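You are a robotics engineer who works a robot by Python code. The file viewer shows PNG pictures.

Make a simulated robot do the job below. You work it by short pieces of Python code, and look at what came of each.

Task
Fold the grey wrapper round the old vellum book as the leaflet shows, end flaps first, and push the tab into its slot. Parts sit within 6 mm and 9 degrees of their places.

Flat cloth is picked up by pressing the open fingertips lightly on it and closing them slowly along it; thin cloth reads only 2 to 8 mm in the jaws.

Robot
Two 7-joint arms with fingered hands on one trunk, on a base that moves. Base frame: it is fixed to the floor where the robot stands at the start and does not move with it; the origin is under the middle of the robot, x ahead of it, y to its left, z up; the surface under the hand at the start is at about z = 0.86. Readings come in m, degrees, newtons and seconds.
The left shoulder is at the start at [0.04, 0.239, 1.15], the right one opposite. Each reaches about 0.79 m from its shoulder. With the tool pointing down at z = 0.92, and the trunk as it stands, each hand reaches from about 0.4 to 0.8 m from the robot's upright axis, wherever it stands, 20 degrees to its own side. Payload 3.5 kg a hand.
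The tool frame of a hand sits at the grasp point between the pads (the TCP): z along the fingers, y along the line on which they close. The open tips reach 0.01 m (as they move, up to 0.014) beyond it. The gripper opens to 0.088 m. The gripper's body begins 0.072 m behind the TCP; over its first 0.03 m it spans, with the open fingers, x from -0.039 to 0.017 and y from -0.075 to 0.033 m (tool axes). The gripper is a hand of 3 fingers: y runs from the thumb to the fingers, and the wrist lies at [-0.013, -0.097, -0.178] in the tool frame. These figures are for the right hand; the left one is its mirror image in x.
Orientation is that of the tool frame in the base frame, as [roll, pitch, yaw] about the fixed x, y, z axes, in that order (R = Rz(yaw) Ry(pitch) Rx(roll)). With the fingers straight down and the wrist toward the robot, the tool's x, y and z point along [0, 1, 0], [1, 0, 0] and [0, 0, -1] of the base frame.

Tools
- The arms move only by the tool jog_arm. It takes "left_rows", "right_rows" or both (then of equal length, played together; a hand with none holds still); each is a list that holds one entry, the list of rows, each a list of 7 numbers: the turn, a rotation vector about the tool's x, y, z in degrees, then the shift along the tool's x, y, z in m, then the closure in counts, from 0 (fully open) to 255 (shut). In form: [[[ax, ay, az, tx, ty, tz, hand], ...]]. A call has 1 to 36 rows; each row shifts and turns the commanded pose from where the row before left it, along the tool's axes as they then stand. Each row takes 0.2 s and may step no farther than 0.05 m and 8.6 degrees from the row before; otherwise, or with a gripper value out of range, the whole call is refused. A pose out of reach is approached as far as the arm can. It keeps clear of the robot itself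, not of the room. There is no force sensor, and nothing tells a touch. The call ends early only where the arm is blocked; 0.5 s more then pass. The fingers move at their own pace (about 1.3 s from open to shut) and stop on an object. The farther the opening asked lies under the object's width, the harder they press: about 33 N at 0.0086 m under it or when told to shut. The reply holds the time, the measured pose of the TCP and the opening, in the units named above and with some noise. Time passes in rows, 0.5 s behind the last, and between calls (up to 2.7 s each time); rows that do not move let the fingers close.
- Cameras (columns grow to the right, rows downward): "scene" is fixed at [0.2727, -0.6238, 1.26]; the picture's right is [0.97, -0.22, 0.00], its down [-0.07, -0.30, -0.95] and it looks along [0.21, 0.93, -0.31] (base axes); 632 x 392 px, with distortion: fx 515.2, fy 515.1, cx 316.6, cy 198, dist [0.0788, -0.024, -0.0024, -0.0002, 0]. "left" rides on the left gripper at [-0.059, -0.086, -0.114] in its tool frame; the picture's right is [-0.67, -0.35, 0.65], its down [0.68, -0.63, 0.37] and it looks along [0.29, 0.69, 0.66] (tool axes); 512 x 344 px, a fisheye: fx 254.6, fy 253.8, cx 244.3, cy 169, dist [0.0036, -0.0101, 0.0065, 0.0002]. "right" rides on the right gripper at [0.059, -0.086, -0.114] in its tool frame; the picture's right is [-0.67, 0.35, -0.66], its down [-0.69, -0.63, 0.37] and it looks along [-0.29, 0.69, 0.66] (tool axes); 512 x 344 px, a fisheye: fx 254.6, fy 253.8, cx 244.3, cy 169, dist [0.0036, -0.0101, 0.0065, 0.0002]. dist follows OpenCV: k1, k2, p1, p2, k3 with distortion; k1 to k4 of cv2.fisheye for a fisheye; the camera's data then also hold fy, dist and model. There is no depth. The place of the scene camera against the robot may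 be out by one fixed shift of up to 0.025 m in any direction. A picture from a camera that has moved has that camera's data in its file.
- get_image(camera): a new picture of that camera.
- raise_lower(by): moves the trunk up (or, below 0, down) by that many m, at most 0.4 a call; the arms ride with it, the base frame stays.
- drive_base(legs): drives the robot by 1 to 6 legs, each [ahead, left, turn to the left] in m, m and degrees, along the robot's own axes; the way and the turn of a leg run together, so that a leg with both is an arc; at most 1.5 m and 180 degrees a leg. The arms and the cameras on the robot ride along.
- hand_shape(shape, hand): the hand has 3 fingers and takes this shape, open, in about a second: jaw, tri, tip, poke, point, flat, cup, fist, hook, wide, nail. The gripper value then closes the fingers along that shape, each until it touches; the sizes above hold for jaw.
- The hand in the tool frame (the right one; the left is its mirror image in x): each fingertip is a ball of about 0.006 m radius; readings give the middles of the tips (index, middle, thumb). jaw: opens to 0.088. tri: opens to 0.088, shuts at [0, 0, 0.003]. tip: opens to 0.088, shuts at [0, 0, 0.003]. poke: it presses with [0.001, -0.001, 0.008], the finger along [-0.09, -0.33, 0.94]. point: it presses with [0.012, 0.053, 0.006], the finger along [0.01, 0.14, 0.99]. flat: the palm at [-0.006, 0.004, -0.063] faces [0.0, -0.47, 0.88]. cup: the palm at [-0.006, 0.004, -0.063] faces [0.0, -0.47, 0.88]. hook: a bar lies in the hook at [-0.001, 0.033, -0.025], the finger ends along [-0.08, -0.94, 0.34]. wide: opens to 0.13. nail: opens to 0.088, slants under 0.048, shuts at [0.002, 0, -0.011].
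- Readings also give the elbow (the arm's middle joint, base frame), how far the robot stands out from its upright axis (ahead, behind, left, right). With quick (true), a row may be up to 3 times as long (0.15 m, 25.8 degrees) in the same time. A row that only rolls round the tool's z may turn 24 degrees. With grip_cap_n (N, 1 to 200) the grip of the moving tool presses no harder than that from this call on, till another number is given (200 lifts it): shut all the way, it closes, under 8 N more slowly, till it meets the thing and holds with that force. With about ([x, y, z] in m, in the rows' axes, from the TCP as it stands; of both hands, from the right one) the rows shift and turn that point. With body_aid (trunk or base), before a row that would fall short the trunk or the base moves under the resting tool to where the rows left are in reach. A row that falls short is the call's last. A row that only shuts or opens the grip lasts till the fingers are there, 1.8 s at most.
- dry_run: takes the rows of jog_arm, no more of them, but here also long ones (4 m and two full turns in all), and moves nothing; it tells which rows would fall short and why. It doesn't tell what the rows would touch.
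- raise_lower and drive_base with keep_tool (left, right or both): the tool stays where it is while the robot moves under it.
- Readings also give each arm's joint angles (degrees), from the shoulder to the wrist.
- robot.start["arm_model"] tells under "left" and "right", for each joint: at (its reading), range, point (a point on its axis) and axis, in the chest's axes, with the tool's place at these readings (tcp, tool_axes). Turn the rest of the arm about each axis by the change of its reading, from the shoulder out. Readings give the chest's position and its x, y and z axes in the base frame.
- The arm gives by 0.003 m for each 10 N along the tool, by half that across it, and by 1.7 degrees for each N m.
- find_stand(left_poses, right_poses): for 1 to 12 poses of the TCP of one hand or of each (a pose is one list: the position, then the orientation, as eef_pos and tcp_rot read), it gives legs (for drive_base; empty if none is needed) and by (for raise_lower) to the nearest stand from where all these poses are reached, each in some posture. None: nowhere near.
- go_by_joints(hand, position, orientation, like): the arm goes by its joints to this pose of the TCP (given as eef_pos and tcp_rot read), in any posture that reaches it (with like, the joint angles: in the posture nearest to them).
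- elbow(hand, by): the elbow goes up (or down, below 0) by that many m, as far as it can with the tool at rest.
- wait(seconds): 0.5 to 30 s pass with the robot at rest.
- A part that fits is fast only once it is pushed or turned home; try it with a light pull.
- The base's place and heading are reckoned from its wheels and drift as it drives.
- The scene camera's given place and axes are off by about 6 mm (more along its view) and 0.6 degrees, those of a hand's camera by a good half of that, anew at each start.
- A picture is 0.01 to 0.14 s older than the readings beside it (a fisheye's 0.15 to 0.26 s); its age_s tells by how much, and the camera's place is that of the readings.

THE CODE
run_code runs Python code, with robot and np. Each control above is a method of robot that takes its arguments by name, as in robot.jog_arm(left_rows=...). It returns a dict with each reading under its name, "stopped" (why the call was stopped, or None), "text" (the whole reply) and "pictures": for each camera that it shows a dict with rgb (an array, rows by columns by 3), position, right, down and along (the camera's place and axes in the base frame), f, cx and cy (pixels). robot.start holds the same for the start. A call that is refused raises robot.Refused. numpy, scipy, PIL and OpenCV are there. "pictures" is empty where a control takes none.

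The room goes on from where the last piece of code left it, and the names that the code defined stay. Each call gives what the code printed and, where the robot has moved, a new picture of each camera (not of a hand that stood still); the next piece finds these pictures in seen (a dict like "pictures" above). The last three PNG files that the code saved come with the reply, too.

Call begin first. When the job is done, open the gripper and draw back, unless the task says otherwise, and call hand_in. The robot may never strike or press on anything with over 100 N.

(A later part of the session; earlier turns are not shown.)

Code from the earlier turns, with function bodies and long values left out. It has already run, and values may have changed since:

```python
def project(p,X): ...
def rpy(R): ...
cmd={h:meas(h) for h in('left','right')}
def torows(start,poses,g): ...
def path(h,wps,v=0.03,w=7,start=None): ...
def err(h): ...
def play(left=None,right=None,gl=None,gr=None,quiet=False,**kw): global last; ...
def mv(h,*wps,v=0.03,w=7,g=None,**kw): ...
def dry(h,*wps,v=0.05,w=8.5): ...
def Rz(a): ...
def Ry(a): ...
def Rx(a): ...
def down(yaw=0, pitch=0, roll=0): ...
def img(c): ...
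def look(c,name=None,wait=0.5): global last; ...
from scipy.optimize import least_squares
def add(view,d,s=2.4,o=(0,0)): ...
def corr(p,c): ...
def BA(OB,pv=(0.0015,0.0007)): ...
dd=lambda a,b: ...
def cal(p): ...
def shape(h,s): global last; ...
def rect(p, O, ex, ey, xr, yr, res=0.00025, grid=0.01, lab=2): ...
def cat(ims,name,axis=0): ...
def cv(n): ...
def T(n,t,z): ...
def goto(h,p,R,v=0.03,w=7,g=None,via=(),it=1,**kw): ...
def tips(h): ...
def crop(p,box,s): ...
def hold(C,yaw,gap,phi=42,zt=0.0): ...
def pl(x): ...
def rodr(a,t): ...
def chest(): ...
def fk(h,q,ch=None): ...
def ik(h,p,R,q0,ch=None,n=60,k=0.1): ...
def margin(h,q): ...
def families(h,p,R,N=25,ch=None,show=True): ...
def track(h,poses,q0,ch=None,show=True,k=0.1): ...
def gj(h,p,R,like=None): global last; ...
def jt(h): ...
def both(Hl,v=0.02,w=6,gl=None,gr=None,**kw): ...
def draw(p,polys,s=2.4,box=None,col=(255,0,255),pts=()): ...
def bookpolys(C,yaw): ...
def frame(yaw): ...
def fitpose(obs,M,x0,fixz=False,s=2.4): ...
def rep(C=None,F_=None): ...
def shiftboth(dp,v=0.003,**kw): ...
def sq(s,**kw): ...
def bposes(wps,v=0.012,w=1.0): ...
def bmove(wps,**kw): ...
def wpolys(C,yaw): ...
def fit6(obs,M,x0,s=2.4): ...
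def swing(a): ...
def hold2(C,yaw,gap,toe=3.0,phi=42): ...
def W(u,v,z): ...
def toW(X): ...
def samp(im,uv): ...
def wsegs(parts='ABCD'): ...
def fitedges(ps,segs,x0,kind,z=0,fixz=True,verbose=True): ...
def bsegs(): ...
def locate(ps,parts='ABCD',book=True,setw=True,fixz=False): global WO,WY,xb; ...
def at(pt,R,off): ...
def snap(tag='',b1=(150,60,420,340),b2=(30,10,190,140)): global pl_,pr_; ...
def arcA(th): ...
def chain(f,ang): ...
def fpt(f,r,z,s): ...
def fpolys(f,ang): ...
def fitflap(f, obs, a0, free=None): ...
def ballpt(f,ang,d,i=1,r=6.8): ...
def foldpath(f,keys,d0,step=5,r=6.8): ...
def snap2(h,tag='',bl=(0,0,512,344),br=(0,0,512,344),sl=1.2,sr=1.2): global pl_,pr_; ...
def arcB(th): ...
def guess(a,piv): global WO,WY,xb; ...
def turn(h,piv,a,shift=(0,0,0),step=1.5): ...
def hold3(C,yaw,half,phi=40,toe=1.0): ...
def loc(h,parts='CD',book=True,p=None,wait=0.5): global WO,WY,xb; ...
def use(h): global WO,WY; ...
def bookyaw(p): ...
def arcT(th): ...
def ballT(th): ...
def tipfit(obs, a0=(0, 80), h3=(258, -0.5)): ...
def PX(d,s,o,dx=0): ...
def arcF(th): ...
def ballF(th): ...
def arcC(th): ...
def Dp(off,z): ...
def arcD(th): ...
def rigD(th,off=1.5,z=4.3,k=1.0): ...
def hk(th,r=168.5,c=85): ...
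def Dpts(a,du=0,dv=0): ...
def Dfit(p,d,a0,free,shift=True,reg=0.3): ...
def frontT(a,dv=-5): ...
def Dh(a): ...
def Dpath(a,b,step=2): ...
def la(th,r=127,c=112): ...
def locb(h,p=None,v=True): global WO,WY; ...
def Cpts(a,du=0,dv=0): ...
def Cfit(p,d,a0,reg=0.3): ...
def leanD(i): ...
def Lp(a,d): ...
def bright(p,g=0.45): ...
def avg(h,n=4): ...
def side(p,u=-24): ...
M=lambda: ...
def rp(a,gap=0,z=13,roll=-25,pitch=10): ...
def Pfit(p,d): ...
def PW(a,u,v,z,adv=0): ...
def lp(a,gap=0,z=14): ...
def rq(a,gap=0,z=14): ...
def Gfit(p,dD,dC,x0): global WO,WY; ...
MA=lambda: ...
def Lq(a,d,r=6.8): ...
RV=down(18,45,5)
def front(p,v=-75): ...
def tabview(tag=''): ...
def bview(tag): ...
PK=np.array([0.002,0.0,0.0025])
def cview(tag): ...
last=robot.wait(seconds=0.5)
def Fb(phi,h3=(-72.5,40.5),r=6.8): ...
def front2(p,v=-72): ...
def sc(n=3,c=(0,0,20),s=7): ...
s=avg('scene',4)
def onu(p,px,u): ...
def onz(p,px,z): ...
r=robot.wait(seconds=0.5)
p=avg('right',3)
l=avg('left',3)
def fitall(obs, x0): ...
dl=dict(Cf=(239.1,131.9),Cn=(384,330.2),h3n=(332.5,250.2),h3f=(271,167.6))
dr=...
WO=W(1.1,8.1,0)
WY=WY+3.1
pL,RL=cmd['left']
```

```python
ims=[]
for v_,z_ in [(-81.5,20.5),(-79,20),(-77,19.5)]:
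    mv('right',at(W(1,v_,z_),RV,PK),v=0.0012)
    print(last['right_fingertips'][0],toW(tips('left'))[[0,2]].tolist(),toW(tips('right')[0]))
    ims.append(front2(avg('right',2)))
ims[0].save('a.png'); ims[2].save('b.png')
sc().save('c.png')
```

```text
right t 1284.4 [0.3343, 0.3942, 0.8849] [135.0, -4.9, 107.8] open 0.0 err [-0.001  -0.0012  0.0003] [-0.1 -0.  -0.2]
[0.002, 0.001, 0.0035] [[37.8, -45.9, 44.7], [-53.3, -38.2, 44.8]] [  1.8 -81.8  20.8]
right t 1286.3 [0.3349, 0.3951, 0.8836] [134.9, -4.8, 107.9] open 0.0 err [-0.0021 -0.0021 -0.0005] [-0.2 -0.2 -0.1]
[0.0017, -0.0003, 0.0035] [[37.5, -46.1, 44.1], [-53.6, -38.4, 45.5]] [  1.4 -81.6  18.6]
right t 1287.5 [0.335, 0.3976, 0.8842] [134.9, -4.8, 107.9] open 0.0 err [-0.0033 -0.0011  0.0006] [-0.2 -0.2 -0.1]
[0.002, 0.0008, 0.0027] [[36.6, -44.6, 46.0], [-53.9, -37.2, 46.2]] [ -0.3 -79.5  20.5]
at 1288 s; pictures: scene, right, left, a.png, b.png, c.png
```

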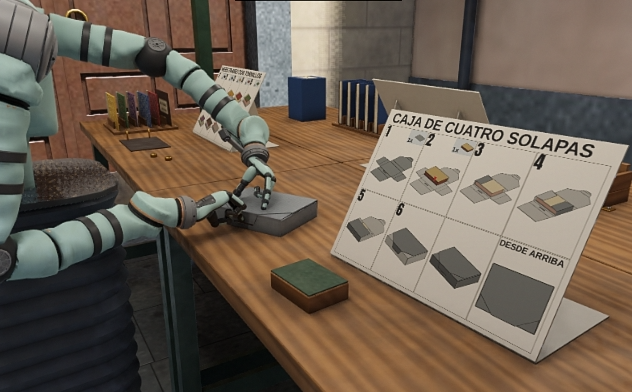

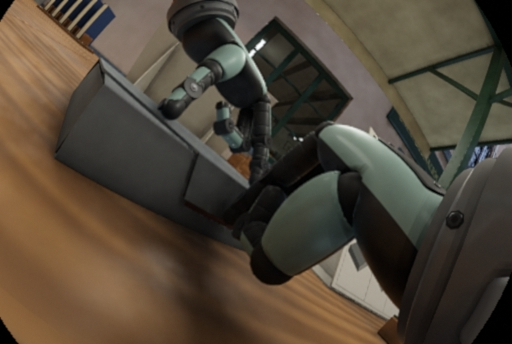

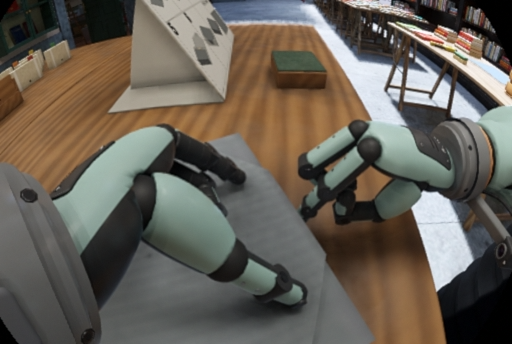

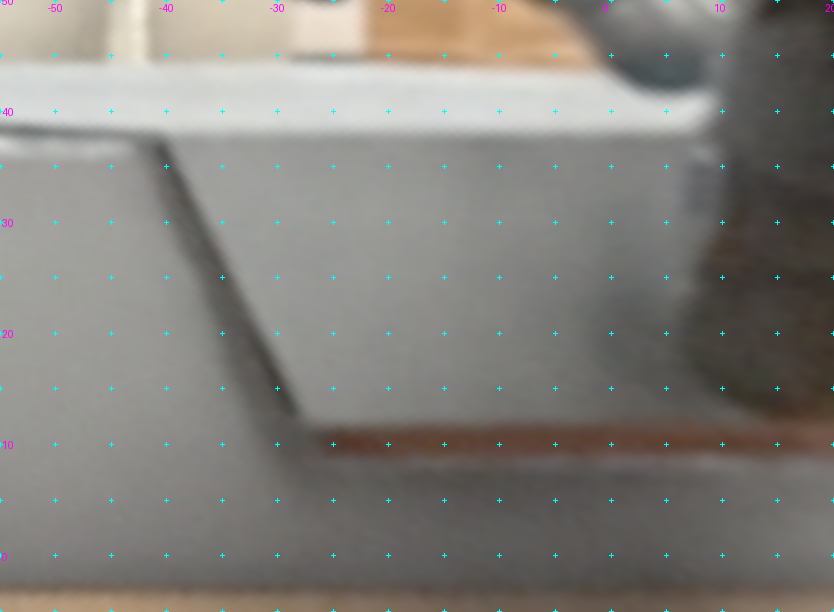

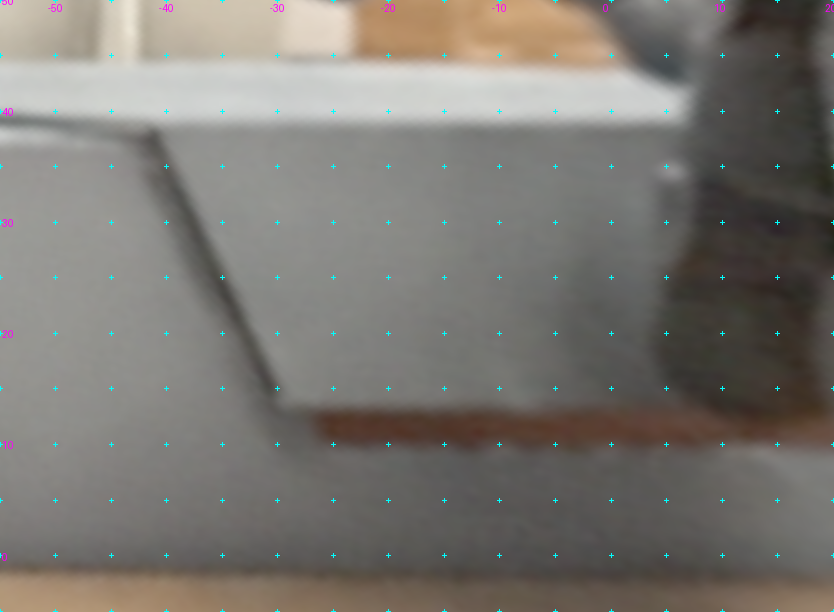

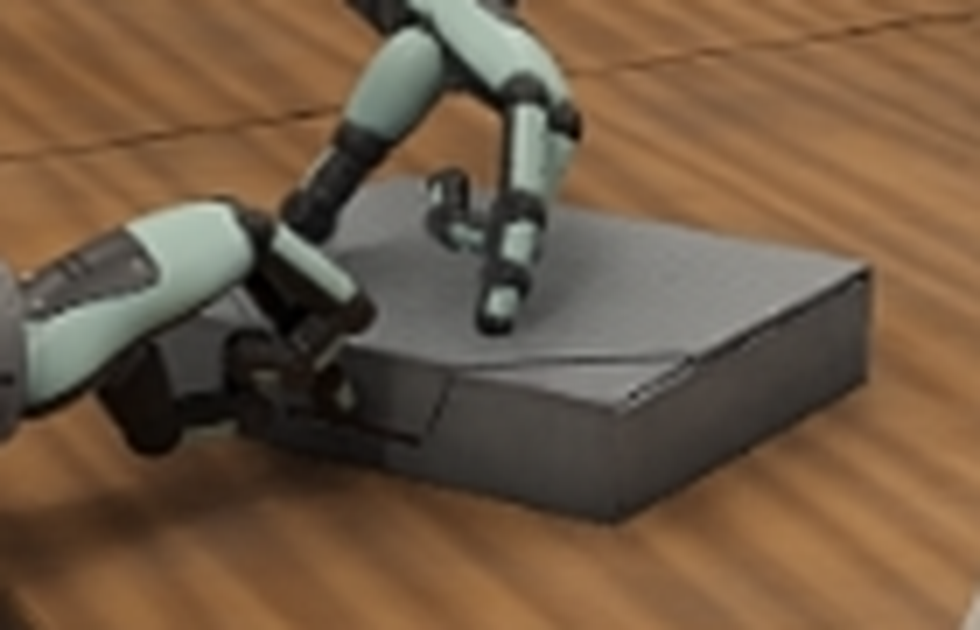

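```python
mv('right',at(W(1,-75,18),RV,PK),v=0.001)
print(last['right_fingertips'][0],toW(tips('left'))[[0,2]].tolist(),toW(tips('right')[0]))
front2(avg('right',3)).save('a.png')
sc().save('c.png')
```

```text
right t 1291.5 [0.3355, 0.3986, 0.8824] [134.9, -4.9, 108.0] open 0.0 err [-0.0042 -0.0015  0.0003] [-0.1 -0.1 -0. ]
[0.002, 0.0008, 0.0027] [[36.4, -45.2, 43.7], [-55.1, -38.0, 45.6]] [ -0.6 -78.4  18.7]
at 1292 s; pictures: scene, a.png, c.png
```

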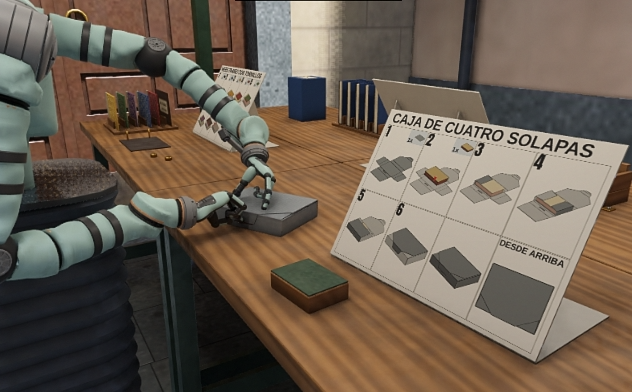

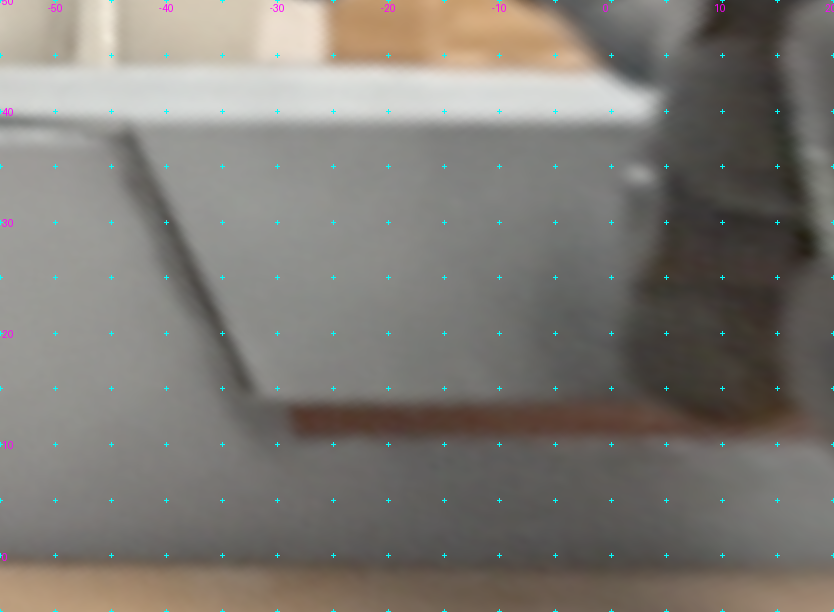

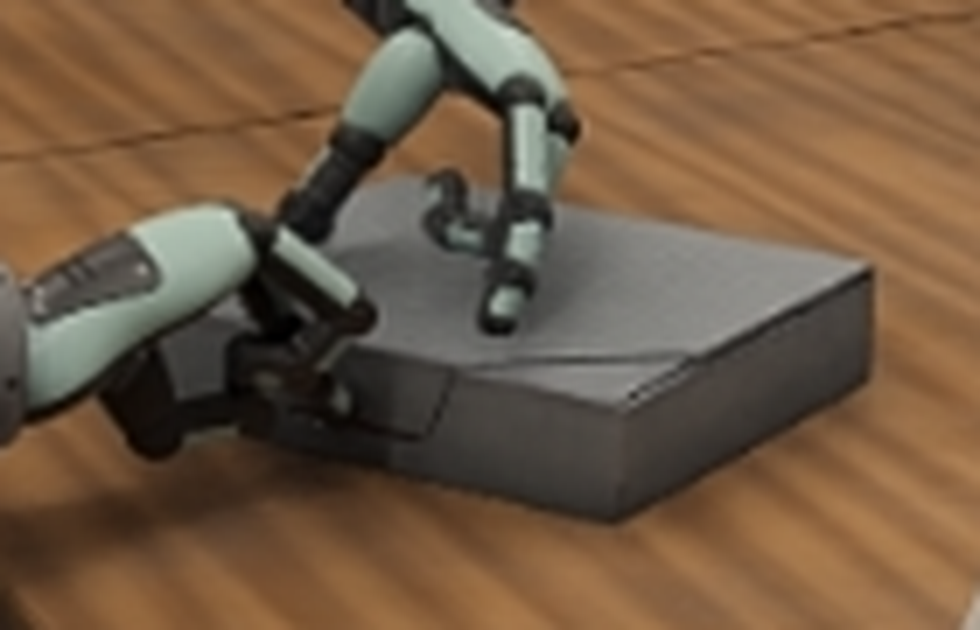

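```python
pL,RL=cmd['left']
mv('left',(pL+np.array([0,0,0.005]),RL),v=0.001)
mv('left',(pL+np.array([0,0,0.014]),RL),v=0.002)
front2(avg('right',2)).save('a.png')
print(toW(tips('left')))
mv('left',(pL+np.array([0,0,0.075]),RL),v=0.01)
front2(avg('right',3)).save('b.png')
sc().save('c.png')
```

```text
left t 1295.9 [0.3585, 0.4309, 0.9122] [-179.8, 41.8, 44.2] open 0.0791 err [ 0.0002  0.0002 -0.0008] [ 0.2 -0.  -0.1]
left t 1297.2 [0.3581, 0.4322, 0.9207] [-179.8, 41.8, 44.2] open 0.0826 err [-0.0002  0.0015 -0.0013] [ 0.2 -0.  -0.1]
[[ 42.4 -45.5  56.7]
 [ -7.1  -9.9  83.8]
 [-56.3 -39.1  57.5]]
left t 1299.0 [0.3587, 0.4316, 0.9804] [-179.8, 41.8, 44.2] open 0.0827 err [ 0.0004  0.0009 -0.0026] [ 0.2 -0.  -0.1]
at 1299 s; pictures: scene, left, a.png, b.png, c.png
```

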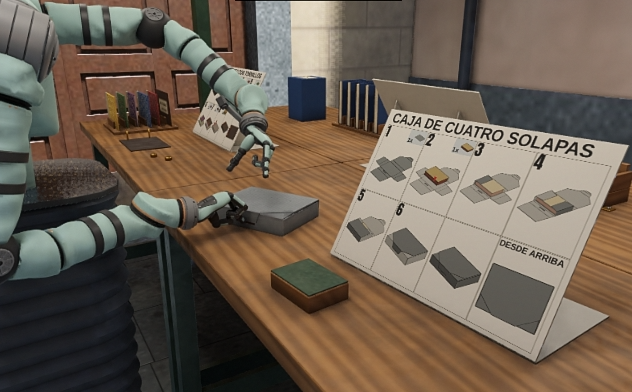

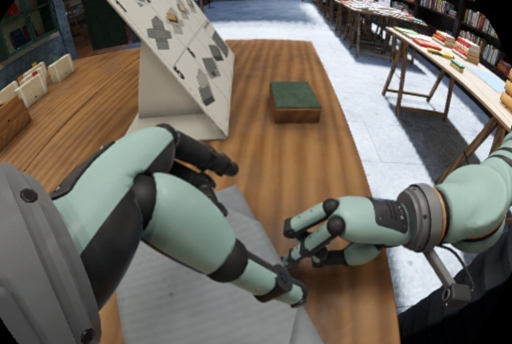

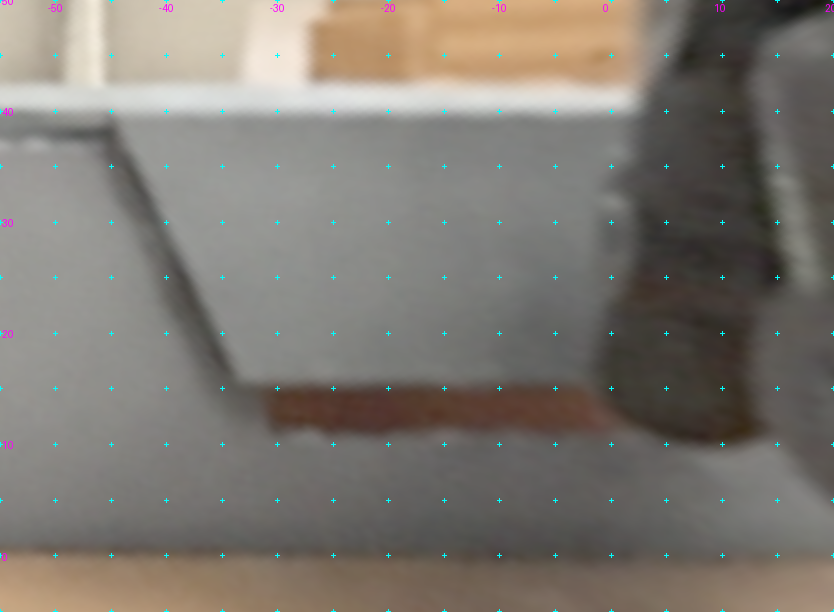

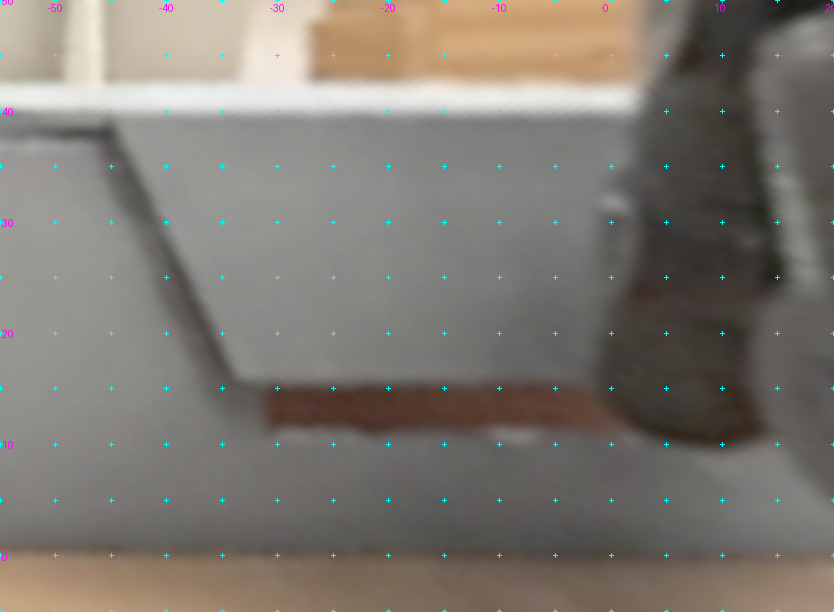

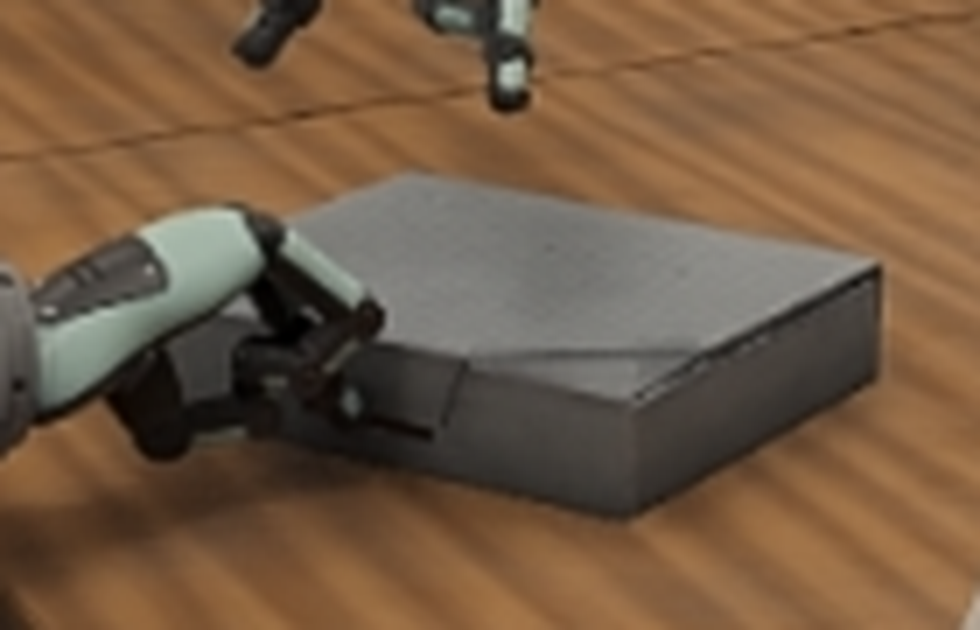

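```python
mv('right',at(W(1,-82,18),RV,PK),v=0.001)
mv('right',at(W(1,-90,18.5),RV,PK),v=0.002)
print(toW(tips('right')[0]))
front2(avg('right',3)).save('a.png')
last=robot.wait(seconds=15)
p=avg('right',3); front2(p).save('b.png')
sc().save('c.png')
```

```text
right t 1300.8 [0.3351, 0.3944, 0.8816] [135.0, -4.9, 107.9] open 0.0 err [ 0.0002 -0.0006 -0.0005] [-0.1 -0.  -0.1]
right t 1302.0 [0.3297, 0.3889, 0.8805] [135.0, -4.9, 107.9] open 0.0 err [ 0.0002 -0.0002 -0.0021] [-0.1 -0.  -0.1]
[  1.2 -89.6  16.8]
at 1317 s; pictures: scene, right, a.png, b.png, c.png
```

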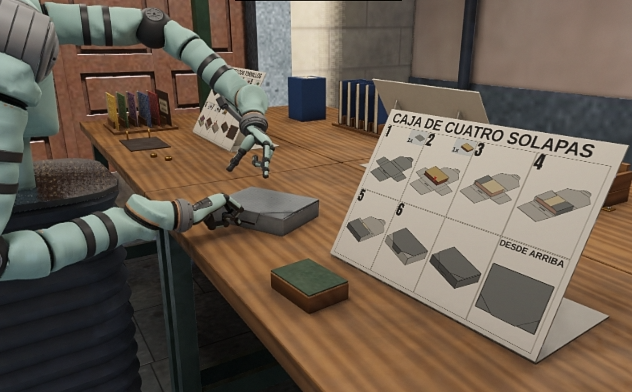

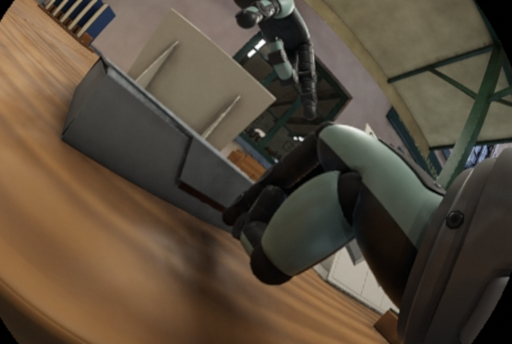

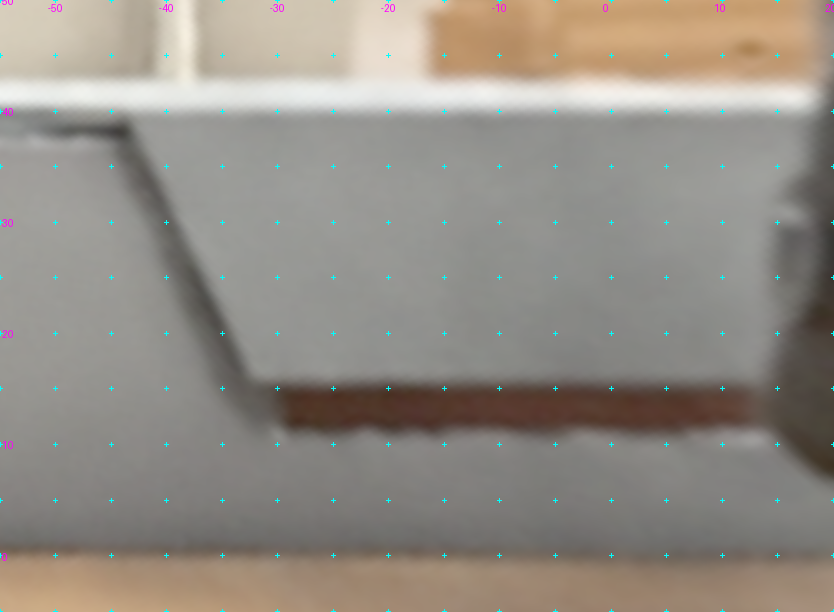

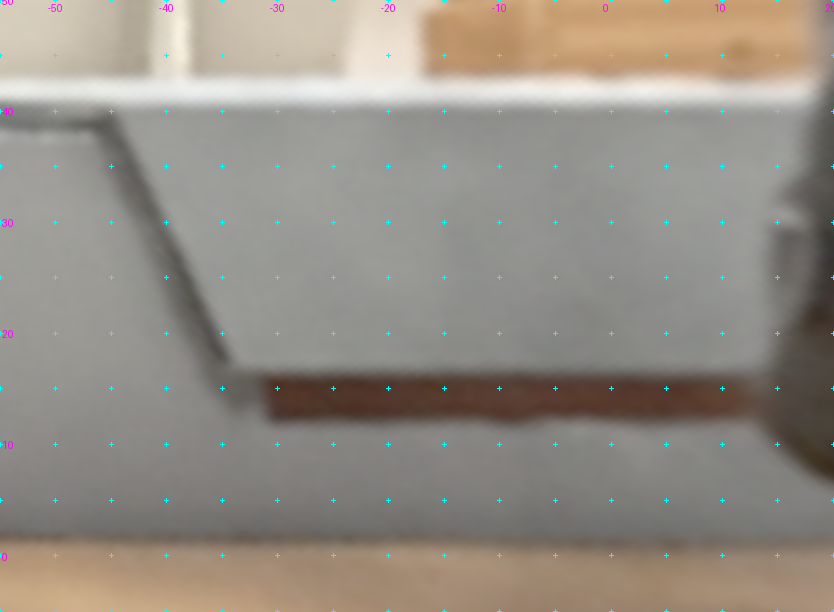

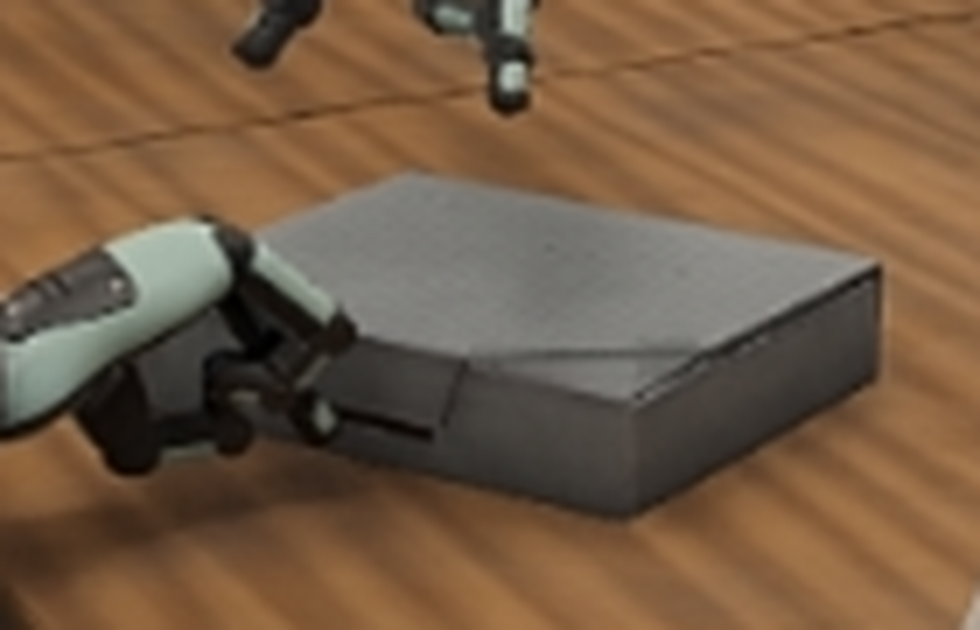

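```python
def scfit(d):
    global s
    return Pfit(s,d)
s=avg('scene',4); uv=project(s,W(0,0,20))[0]; o=np.array([int(uv[0]-70),int(uv[1]-50)]); print(o)
f7=lambda x,y: o+(np.array([x,y])+.5)/7-.5
x_s0=Pfit(s,{'Dn':f7(412,172),'Df':f7(882,263),'Cf':f7(635,402)})
mv('right',at(W(-11,-86,20),RV,PK),v=0.003)
mv('right',at(W(-11,-72,20),RV,PK),v=0.001)
mv('right',at(W(-11,-45,20),RV,PK),v=0.0015)
print(toW(tips('right')[0]))
p=avg('right',2); crop(bright(p,0.6),(20,20,290,270),3.5).save('a.png')
sc(c=(0,0,20)).save('c.png')
```

```text
[193 162]
[ 0.3993  0.481  46.1458] rms 0.21
right t 1318.3 [0.3228, 0.4003, 0.8826] [135.0, -4.9, 107.9] open 0.0 err [-0.0006  0.0001 -0.0015] [-0.1 -0.  -0.1]
right t 1321.3 [0.3322, 0.41, 0.8832] [135.0, -4.9, 107.9] open 0.0 err [-0.0007 -0.0005 -0.0009] [-0.1 -0.  -0.1]
right t 1325.1 [0.3494, 0.4286, 0.8828] [135.0, -4.9, 107.9] open 0.0 err [-0.0018 -0.0017 -0.0013] [-0.1 -0.  -0.1]
[-11.9 -48.   19.1]
at 1325 s; pictures: scene, right, a.png, c.png
```

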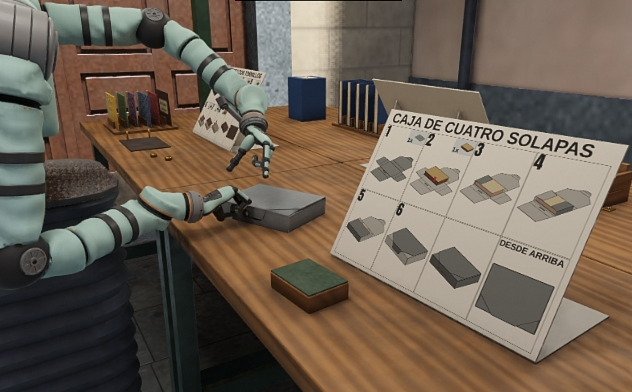

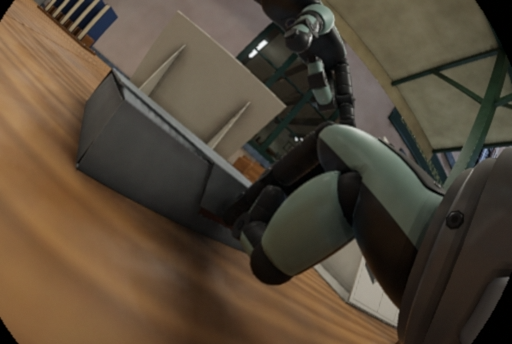

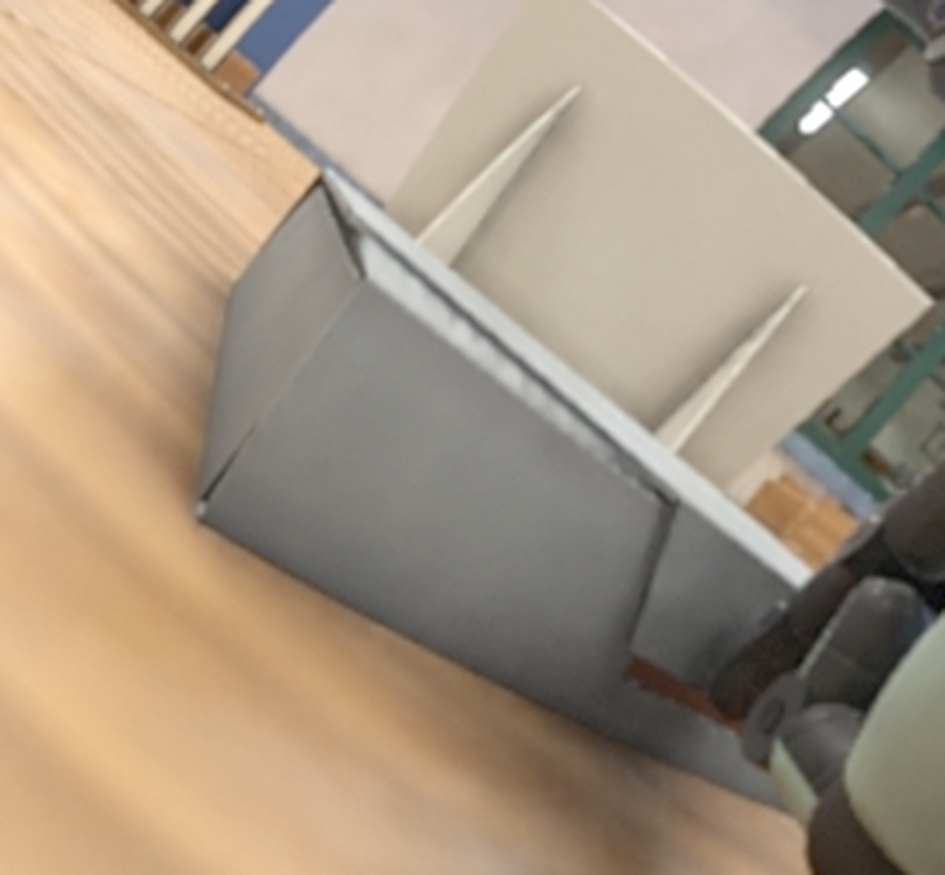

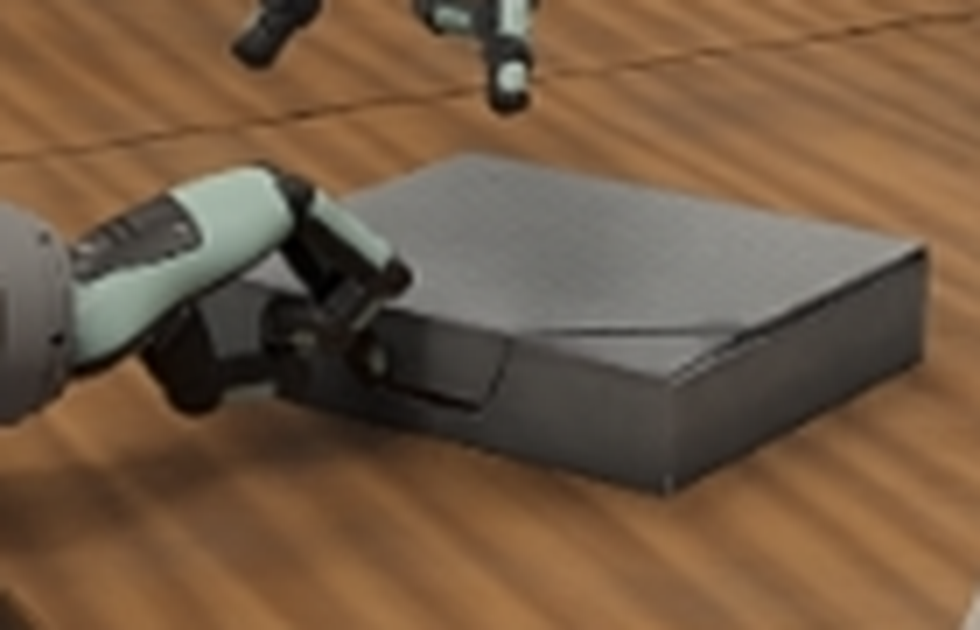

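```python
x_s1=Pfit(s,{'Dn':f7(465,152),'Df':f7(928,245),'Cf':f7(672,381)})
mv('right',at(W(-10,-18,20),RV,PK),v=0.0015)
mv('right',at(W(-7,10,20),RV,PK),v=0.0015)
print(toW(tips('right')[0]))
p=avg('right',2); crop(bright(p,0.6),(20,20,290,270),3.5).save('a.png')
s=avg('scene',3); o=np.array([213,152]); crop(s,(213,152,353,242),7).save('c.png')
```

```text
[ 0.4176  0.4983 44.4273] rms 0.27
right t 1329.3 [0.3723, 0.4482, 0.8832] [135.0, -4.9, 107.9] open 0.0 err [ 0.002  -0.0013 -0.0009] [-0.1 -0.  -0.1]
right t 1333.5 [0.3915, 0.4666, 0.8837] [135.0, -4.9, 107.9] open 0.0 err [ 0.     -0.0014 -0.0004] [-0.1 -0.  -0.1]
[-9.8  4.2 16.9]
at 1334 s; pictures: scene, right, a.png, c.png
```

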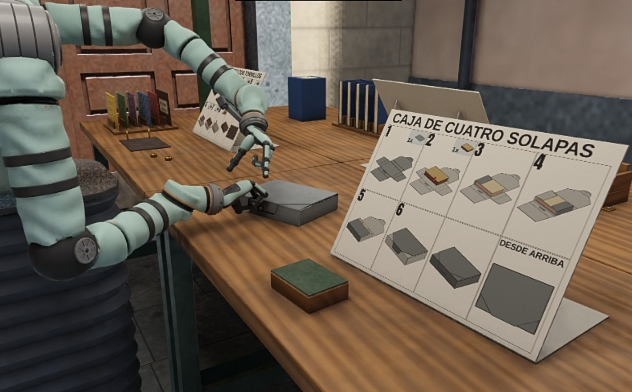

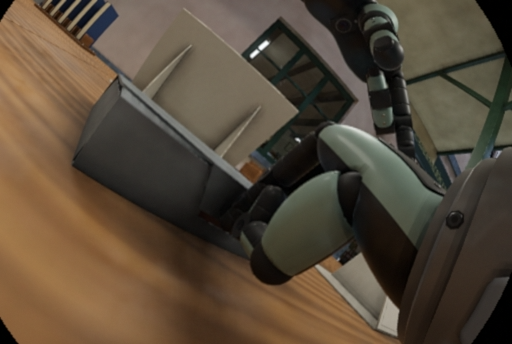

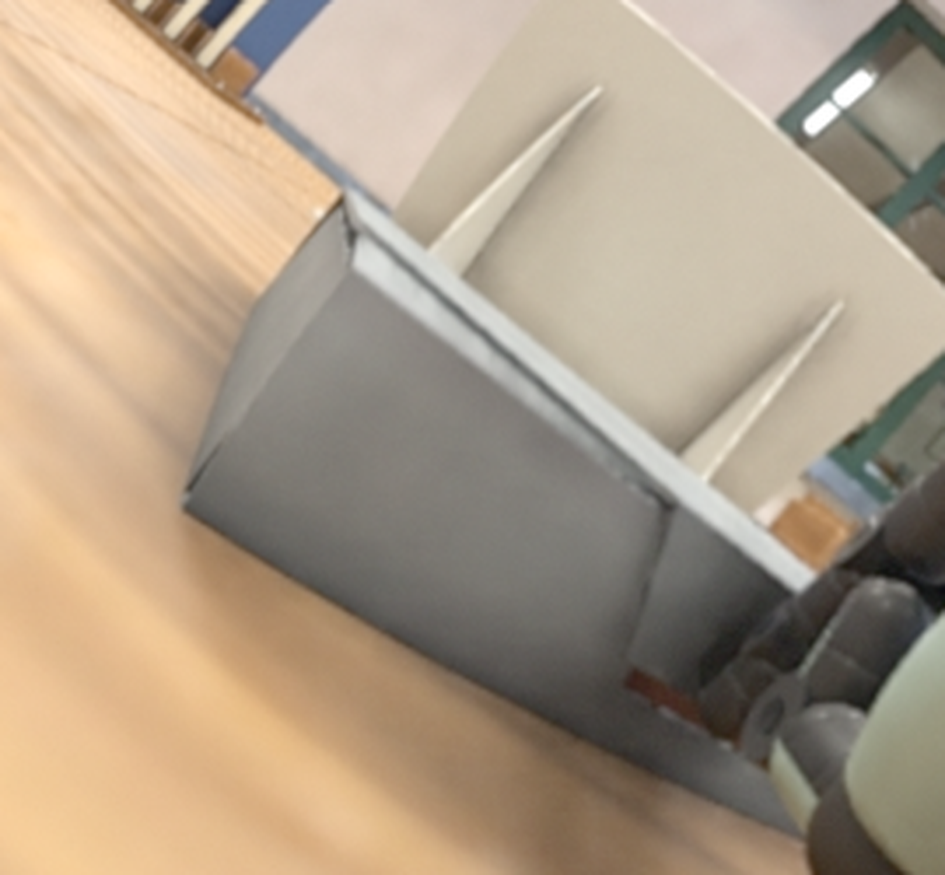

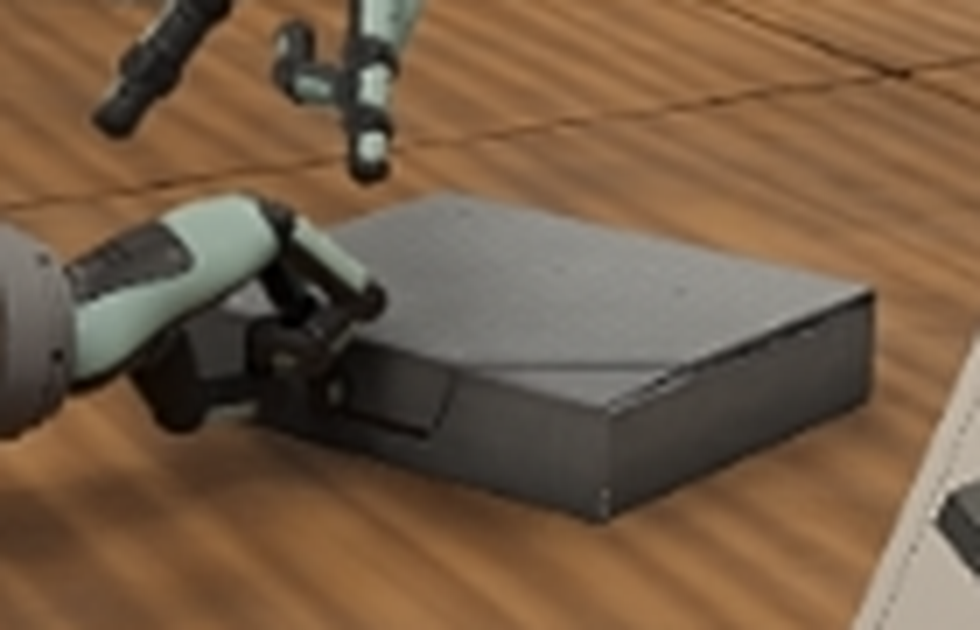

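```python
x_s2=Pfit(s,{'Dn':f7(447,192),'Df':f7(876,288),'Cf':f7(610,410)})
print('centre estimate',W(-1,5,0)[:2]+x_s2[:2]-x_s0[:2], WY+x_s2[2]-x_s0[2])
mv('right',at(W(-9,2,19.5),RV,PK),v=0.001)
mv('right',at(W(-10,-10,20),RV,PK),v=0.002)
mv('right',at(W(-12,-40,24),RV,PK),v=0.006)
p=avg('right',3); crop(bright(p,0.6),(50,50,300,270),4).save('a.png')
s=avg('scene',4); crop(s,(213,152,353,242),7).save('c.png')
```

```text
[ 0.457   0.5294 39.9267] rms 0.1
centre estimate [0.45123158 0.51123004] 41.07307935199155
right t 1335.8 [0.3849, 0.4629, 0.8837] [135.0, -4.9, 107.9] open 0.0 err [ 0.0003 -0.0006  0.0001] [-0.1 -0.  -0.1]
right t 1337.7 [0.3764, 0.4551, 0.8841] [135.0, -4.9, 107.9] open 0.0 err [ 0.0007 -0.0003  0.    ] [-0.1 -0.  -0.1]
right t 1339.4 [0.3547, 0.4352, 0.8879] [135.0, -4.9, 107.9] open 0.0 err [ 0.0008  0.0005 -0.0002] [-0.1 -0.  -0.1]
at 1339 s; pictures: scene, right, a.png, c.png
```

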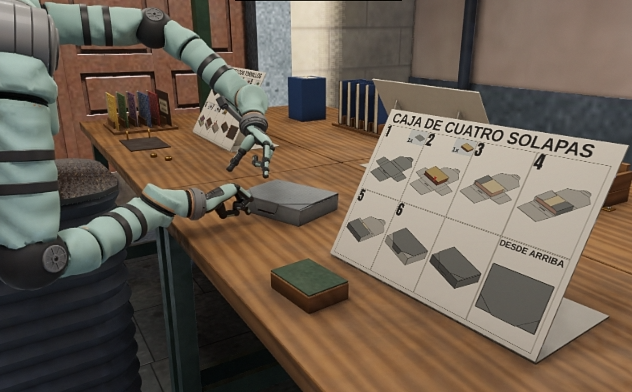

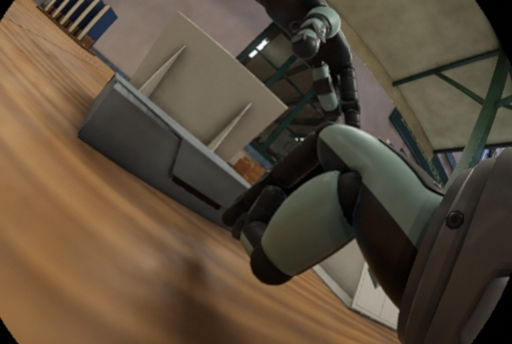

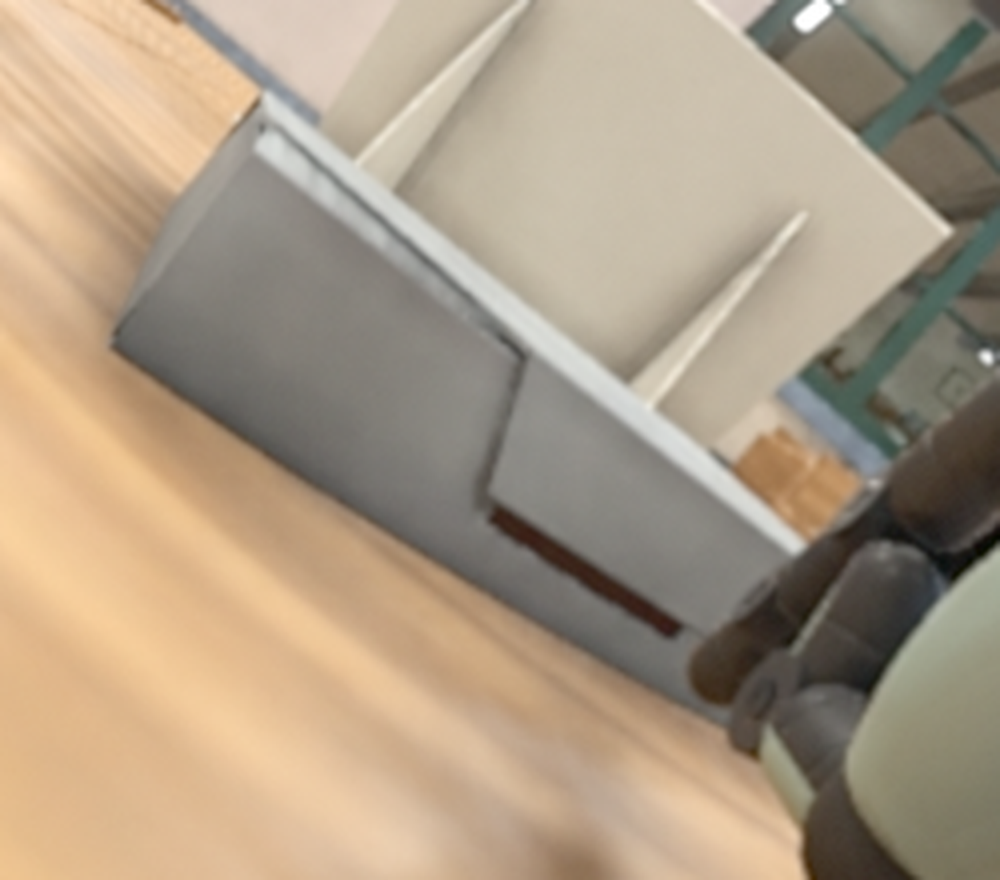

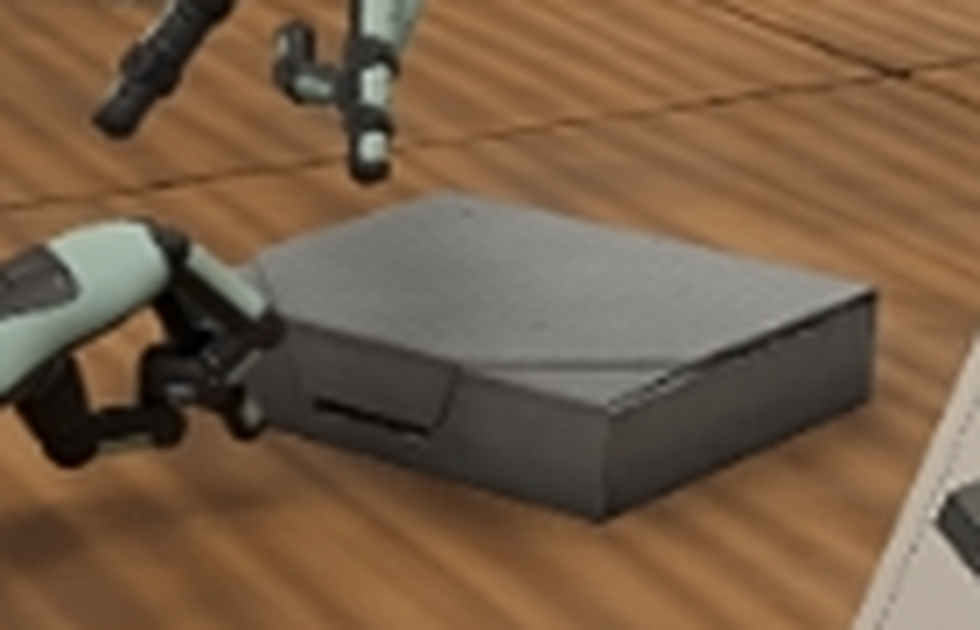

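```python
WO=np.array([0.4512,0.5112,0.8625]); WY=41.1
pL,RL=cmd['left']
R2=down(WY-90,0,-42)
tgt=W(-175,20,75)
print(dry('left',(pL+np.array([0,0,0.03]),RL),(W(-175,20,140),R2),(tgt,R2)))
```

```text
every row is in reach
left fingertips at the last pose, as now bent (base frame): [[0.384, 0.619, 0.935], [0.375, 0.68, 0.961], [0.32, 0.694, 0.935]]
at 1339 s; pictures: scene
```

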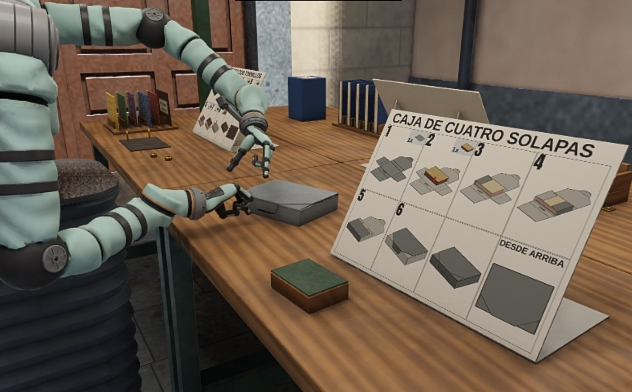

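```python
mv('left',(pL+np.array([0,0,0.03]),RL),(W(-175,40,140),R2),(W(-175,50,70),R2),v=0.015,w=4)
l=avg('left',4)
bright(l,0.7); crop(bright(l,0.7),(150,80,450,344),3.4).save('a.png')
draw(bright(l,0.7),M(),s=3.4,box=(150,80,450,344)).save('b.png')
```

```text
left t 1345.1 [0.3749, 0.6762, 0.9373] [179.9, 42.1, 40.8] open 0.0827 err [0.0011 0.0003 0.0048] [-0.1  0.  -0.2]
at 1345 s; pictures: scene, left, a.png, b.png
```

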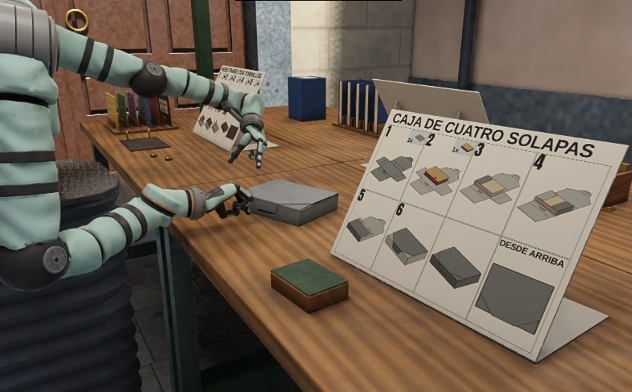

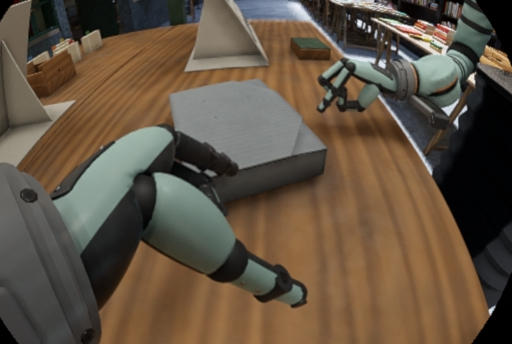

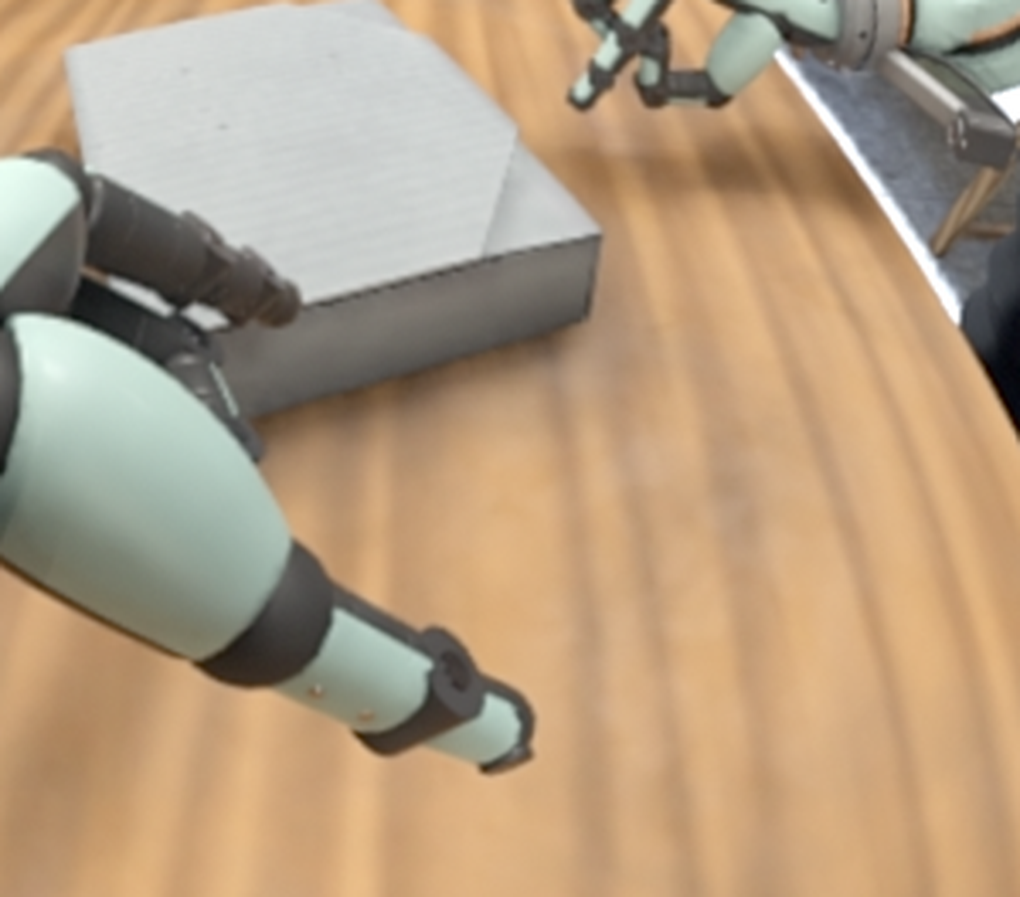

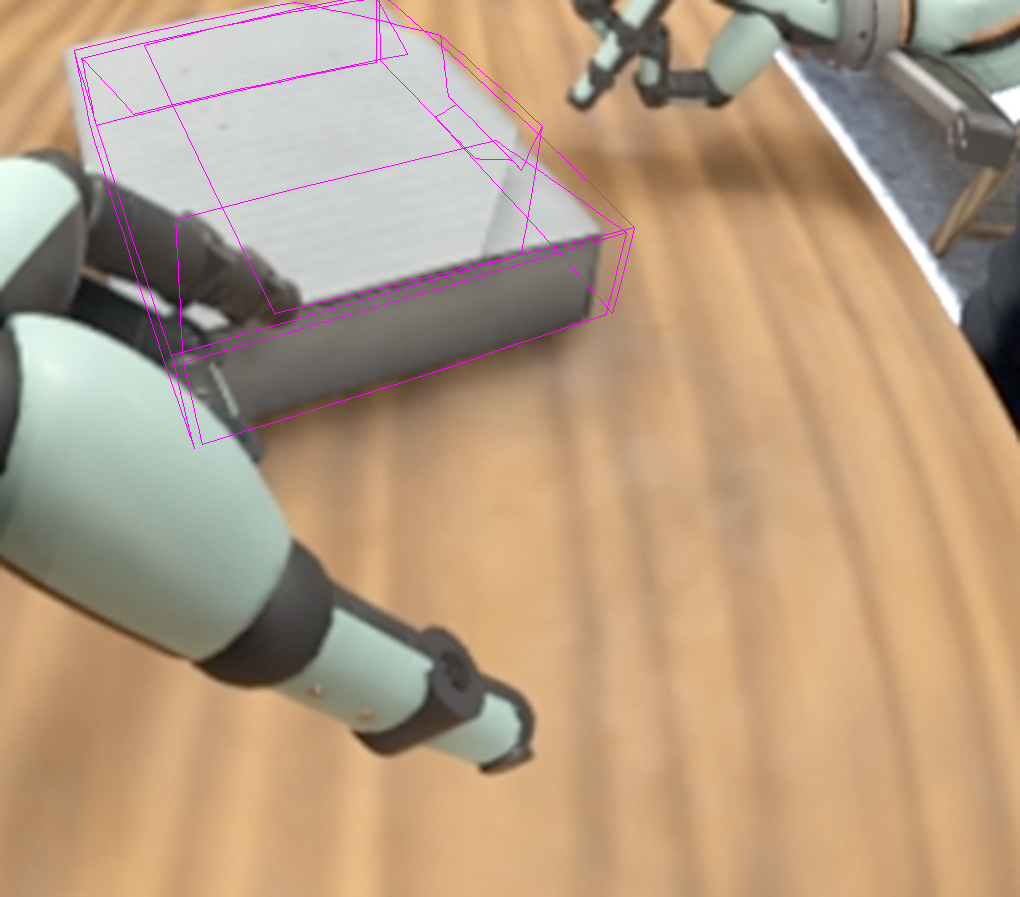

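```python
print(dry('left',(W(-200,85,70),R2)))
shape('left','fist')
mv('left',(W(-200,85,70),R2),v=0.01,w=4)
l=avg('left',5)
crop(bright(l,0.7),(170,50,380,230),5).save('a.png')
```

```text
left hand would fall short: row 1 (row 1: the arm is stretched; short by 0.039 m and 0.0 degrees; the last pose is in reach with the trunk moved by -0.15 m; with body_aid the robot looks for a place from which the rows are in reach)
left fingertips at the last pose, as now bent (base frame): [[0.415, 0.679, 0.938], [0.406, 0.74, 0.964], [0.351, 0.754, 0.938]]
left fist 0.0 [[-0.0054, -0.0043, -0.0479], [0.0079, -0.0059, -0.043], [-0.0179, 0.0187, -0.0167]]
left t 1347.3 [0.3744, 0.6799, 0.939] [179.8, 41.9, 40.9] open 0.0 err [-0.0094 -0.0379  0.0065] [-0.  -0.2 -0.1]
at 1347 s; pictures: scene, left, a.png
```

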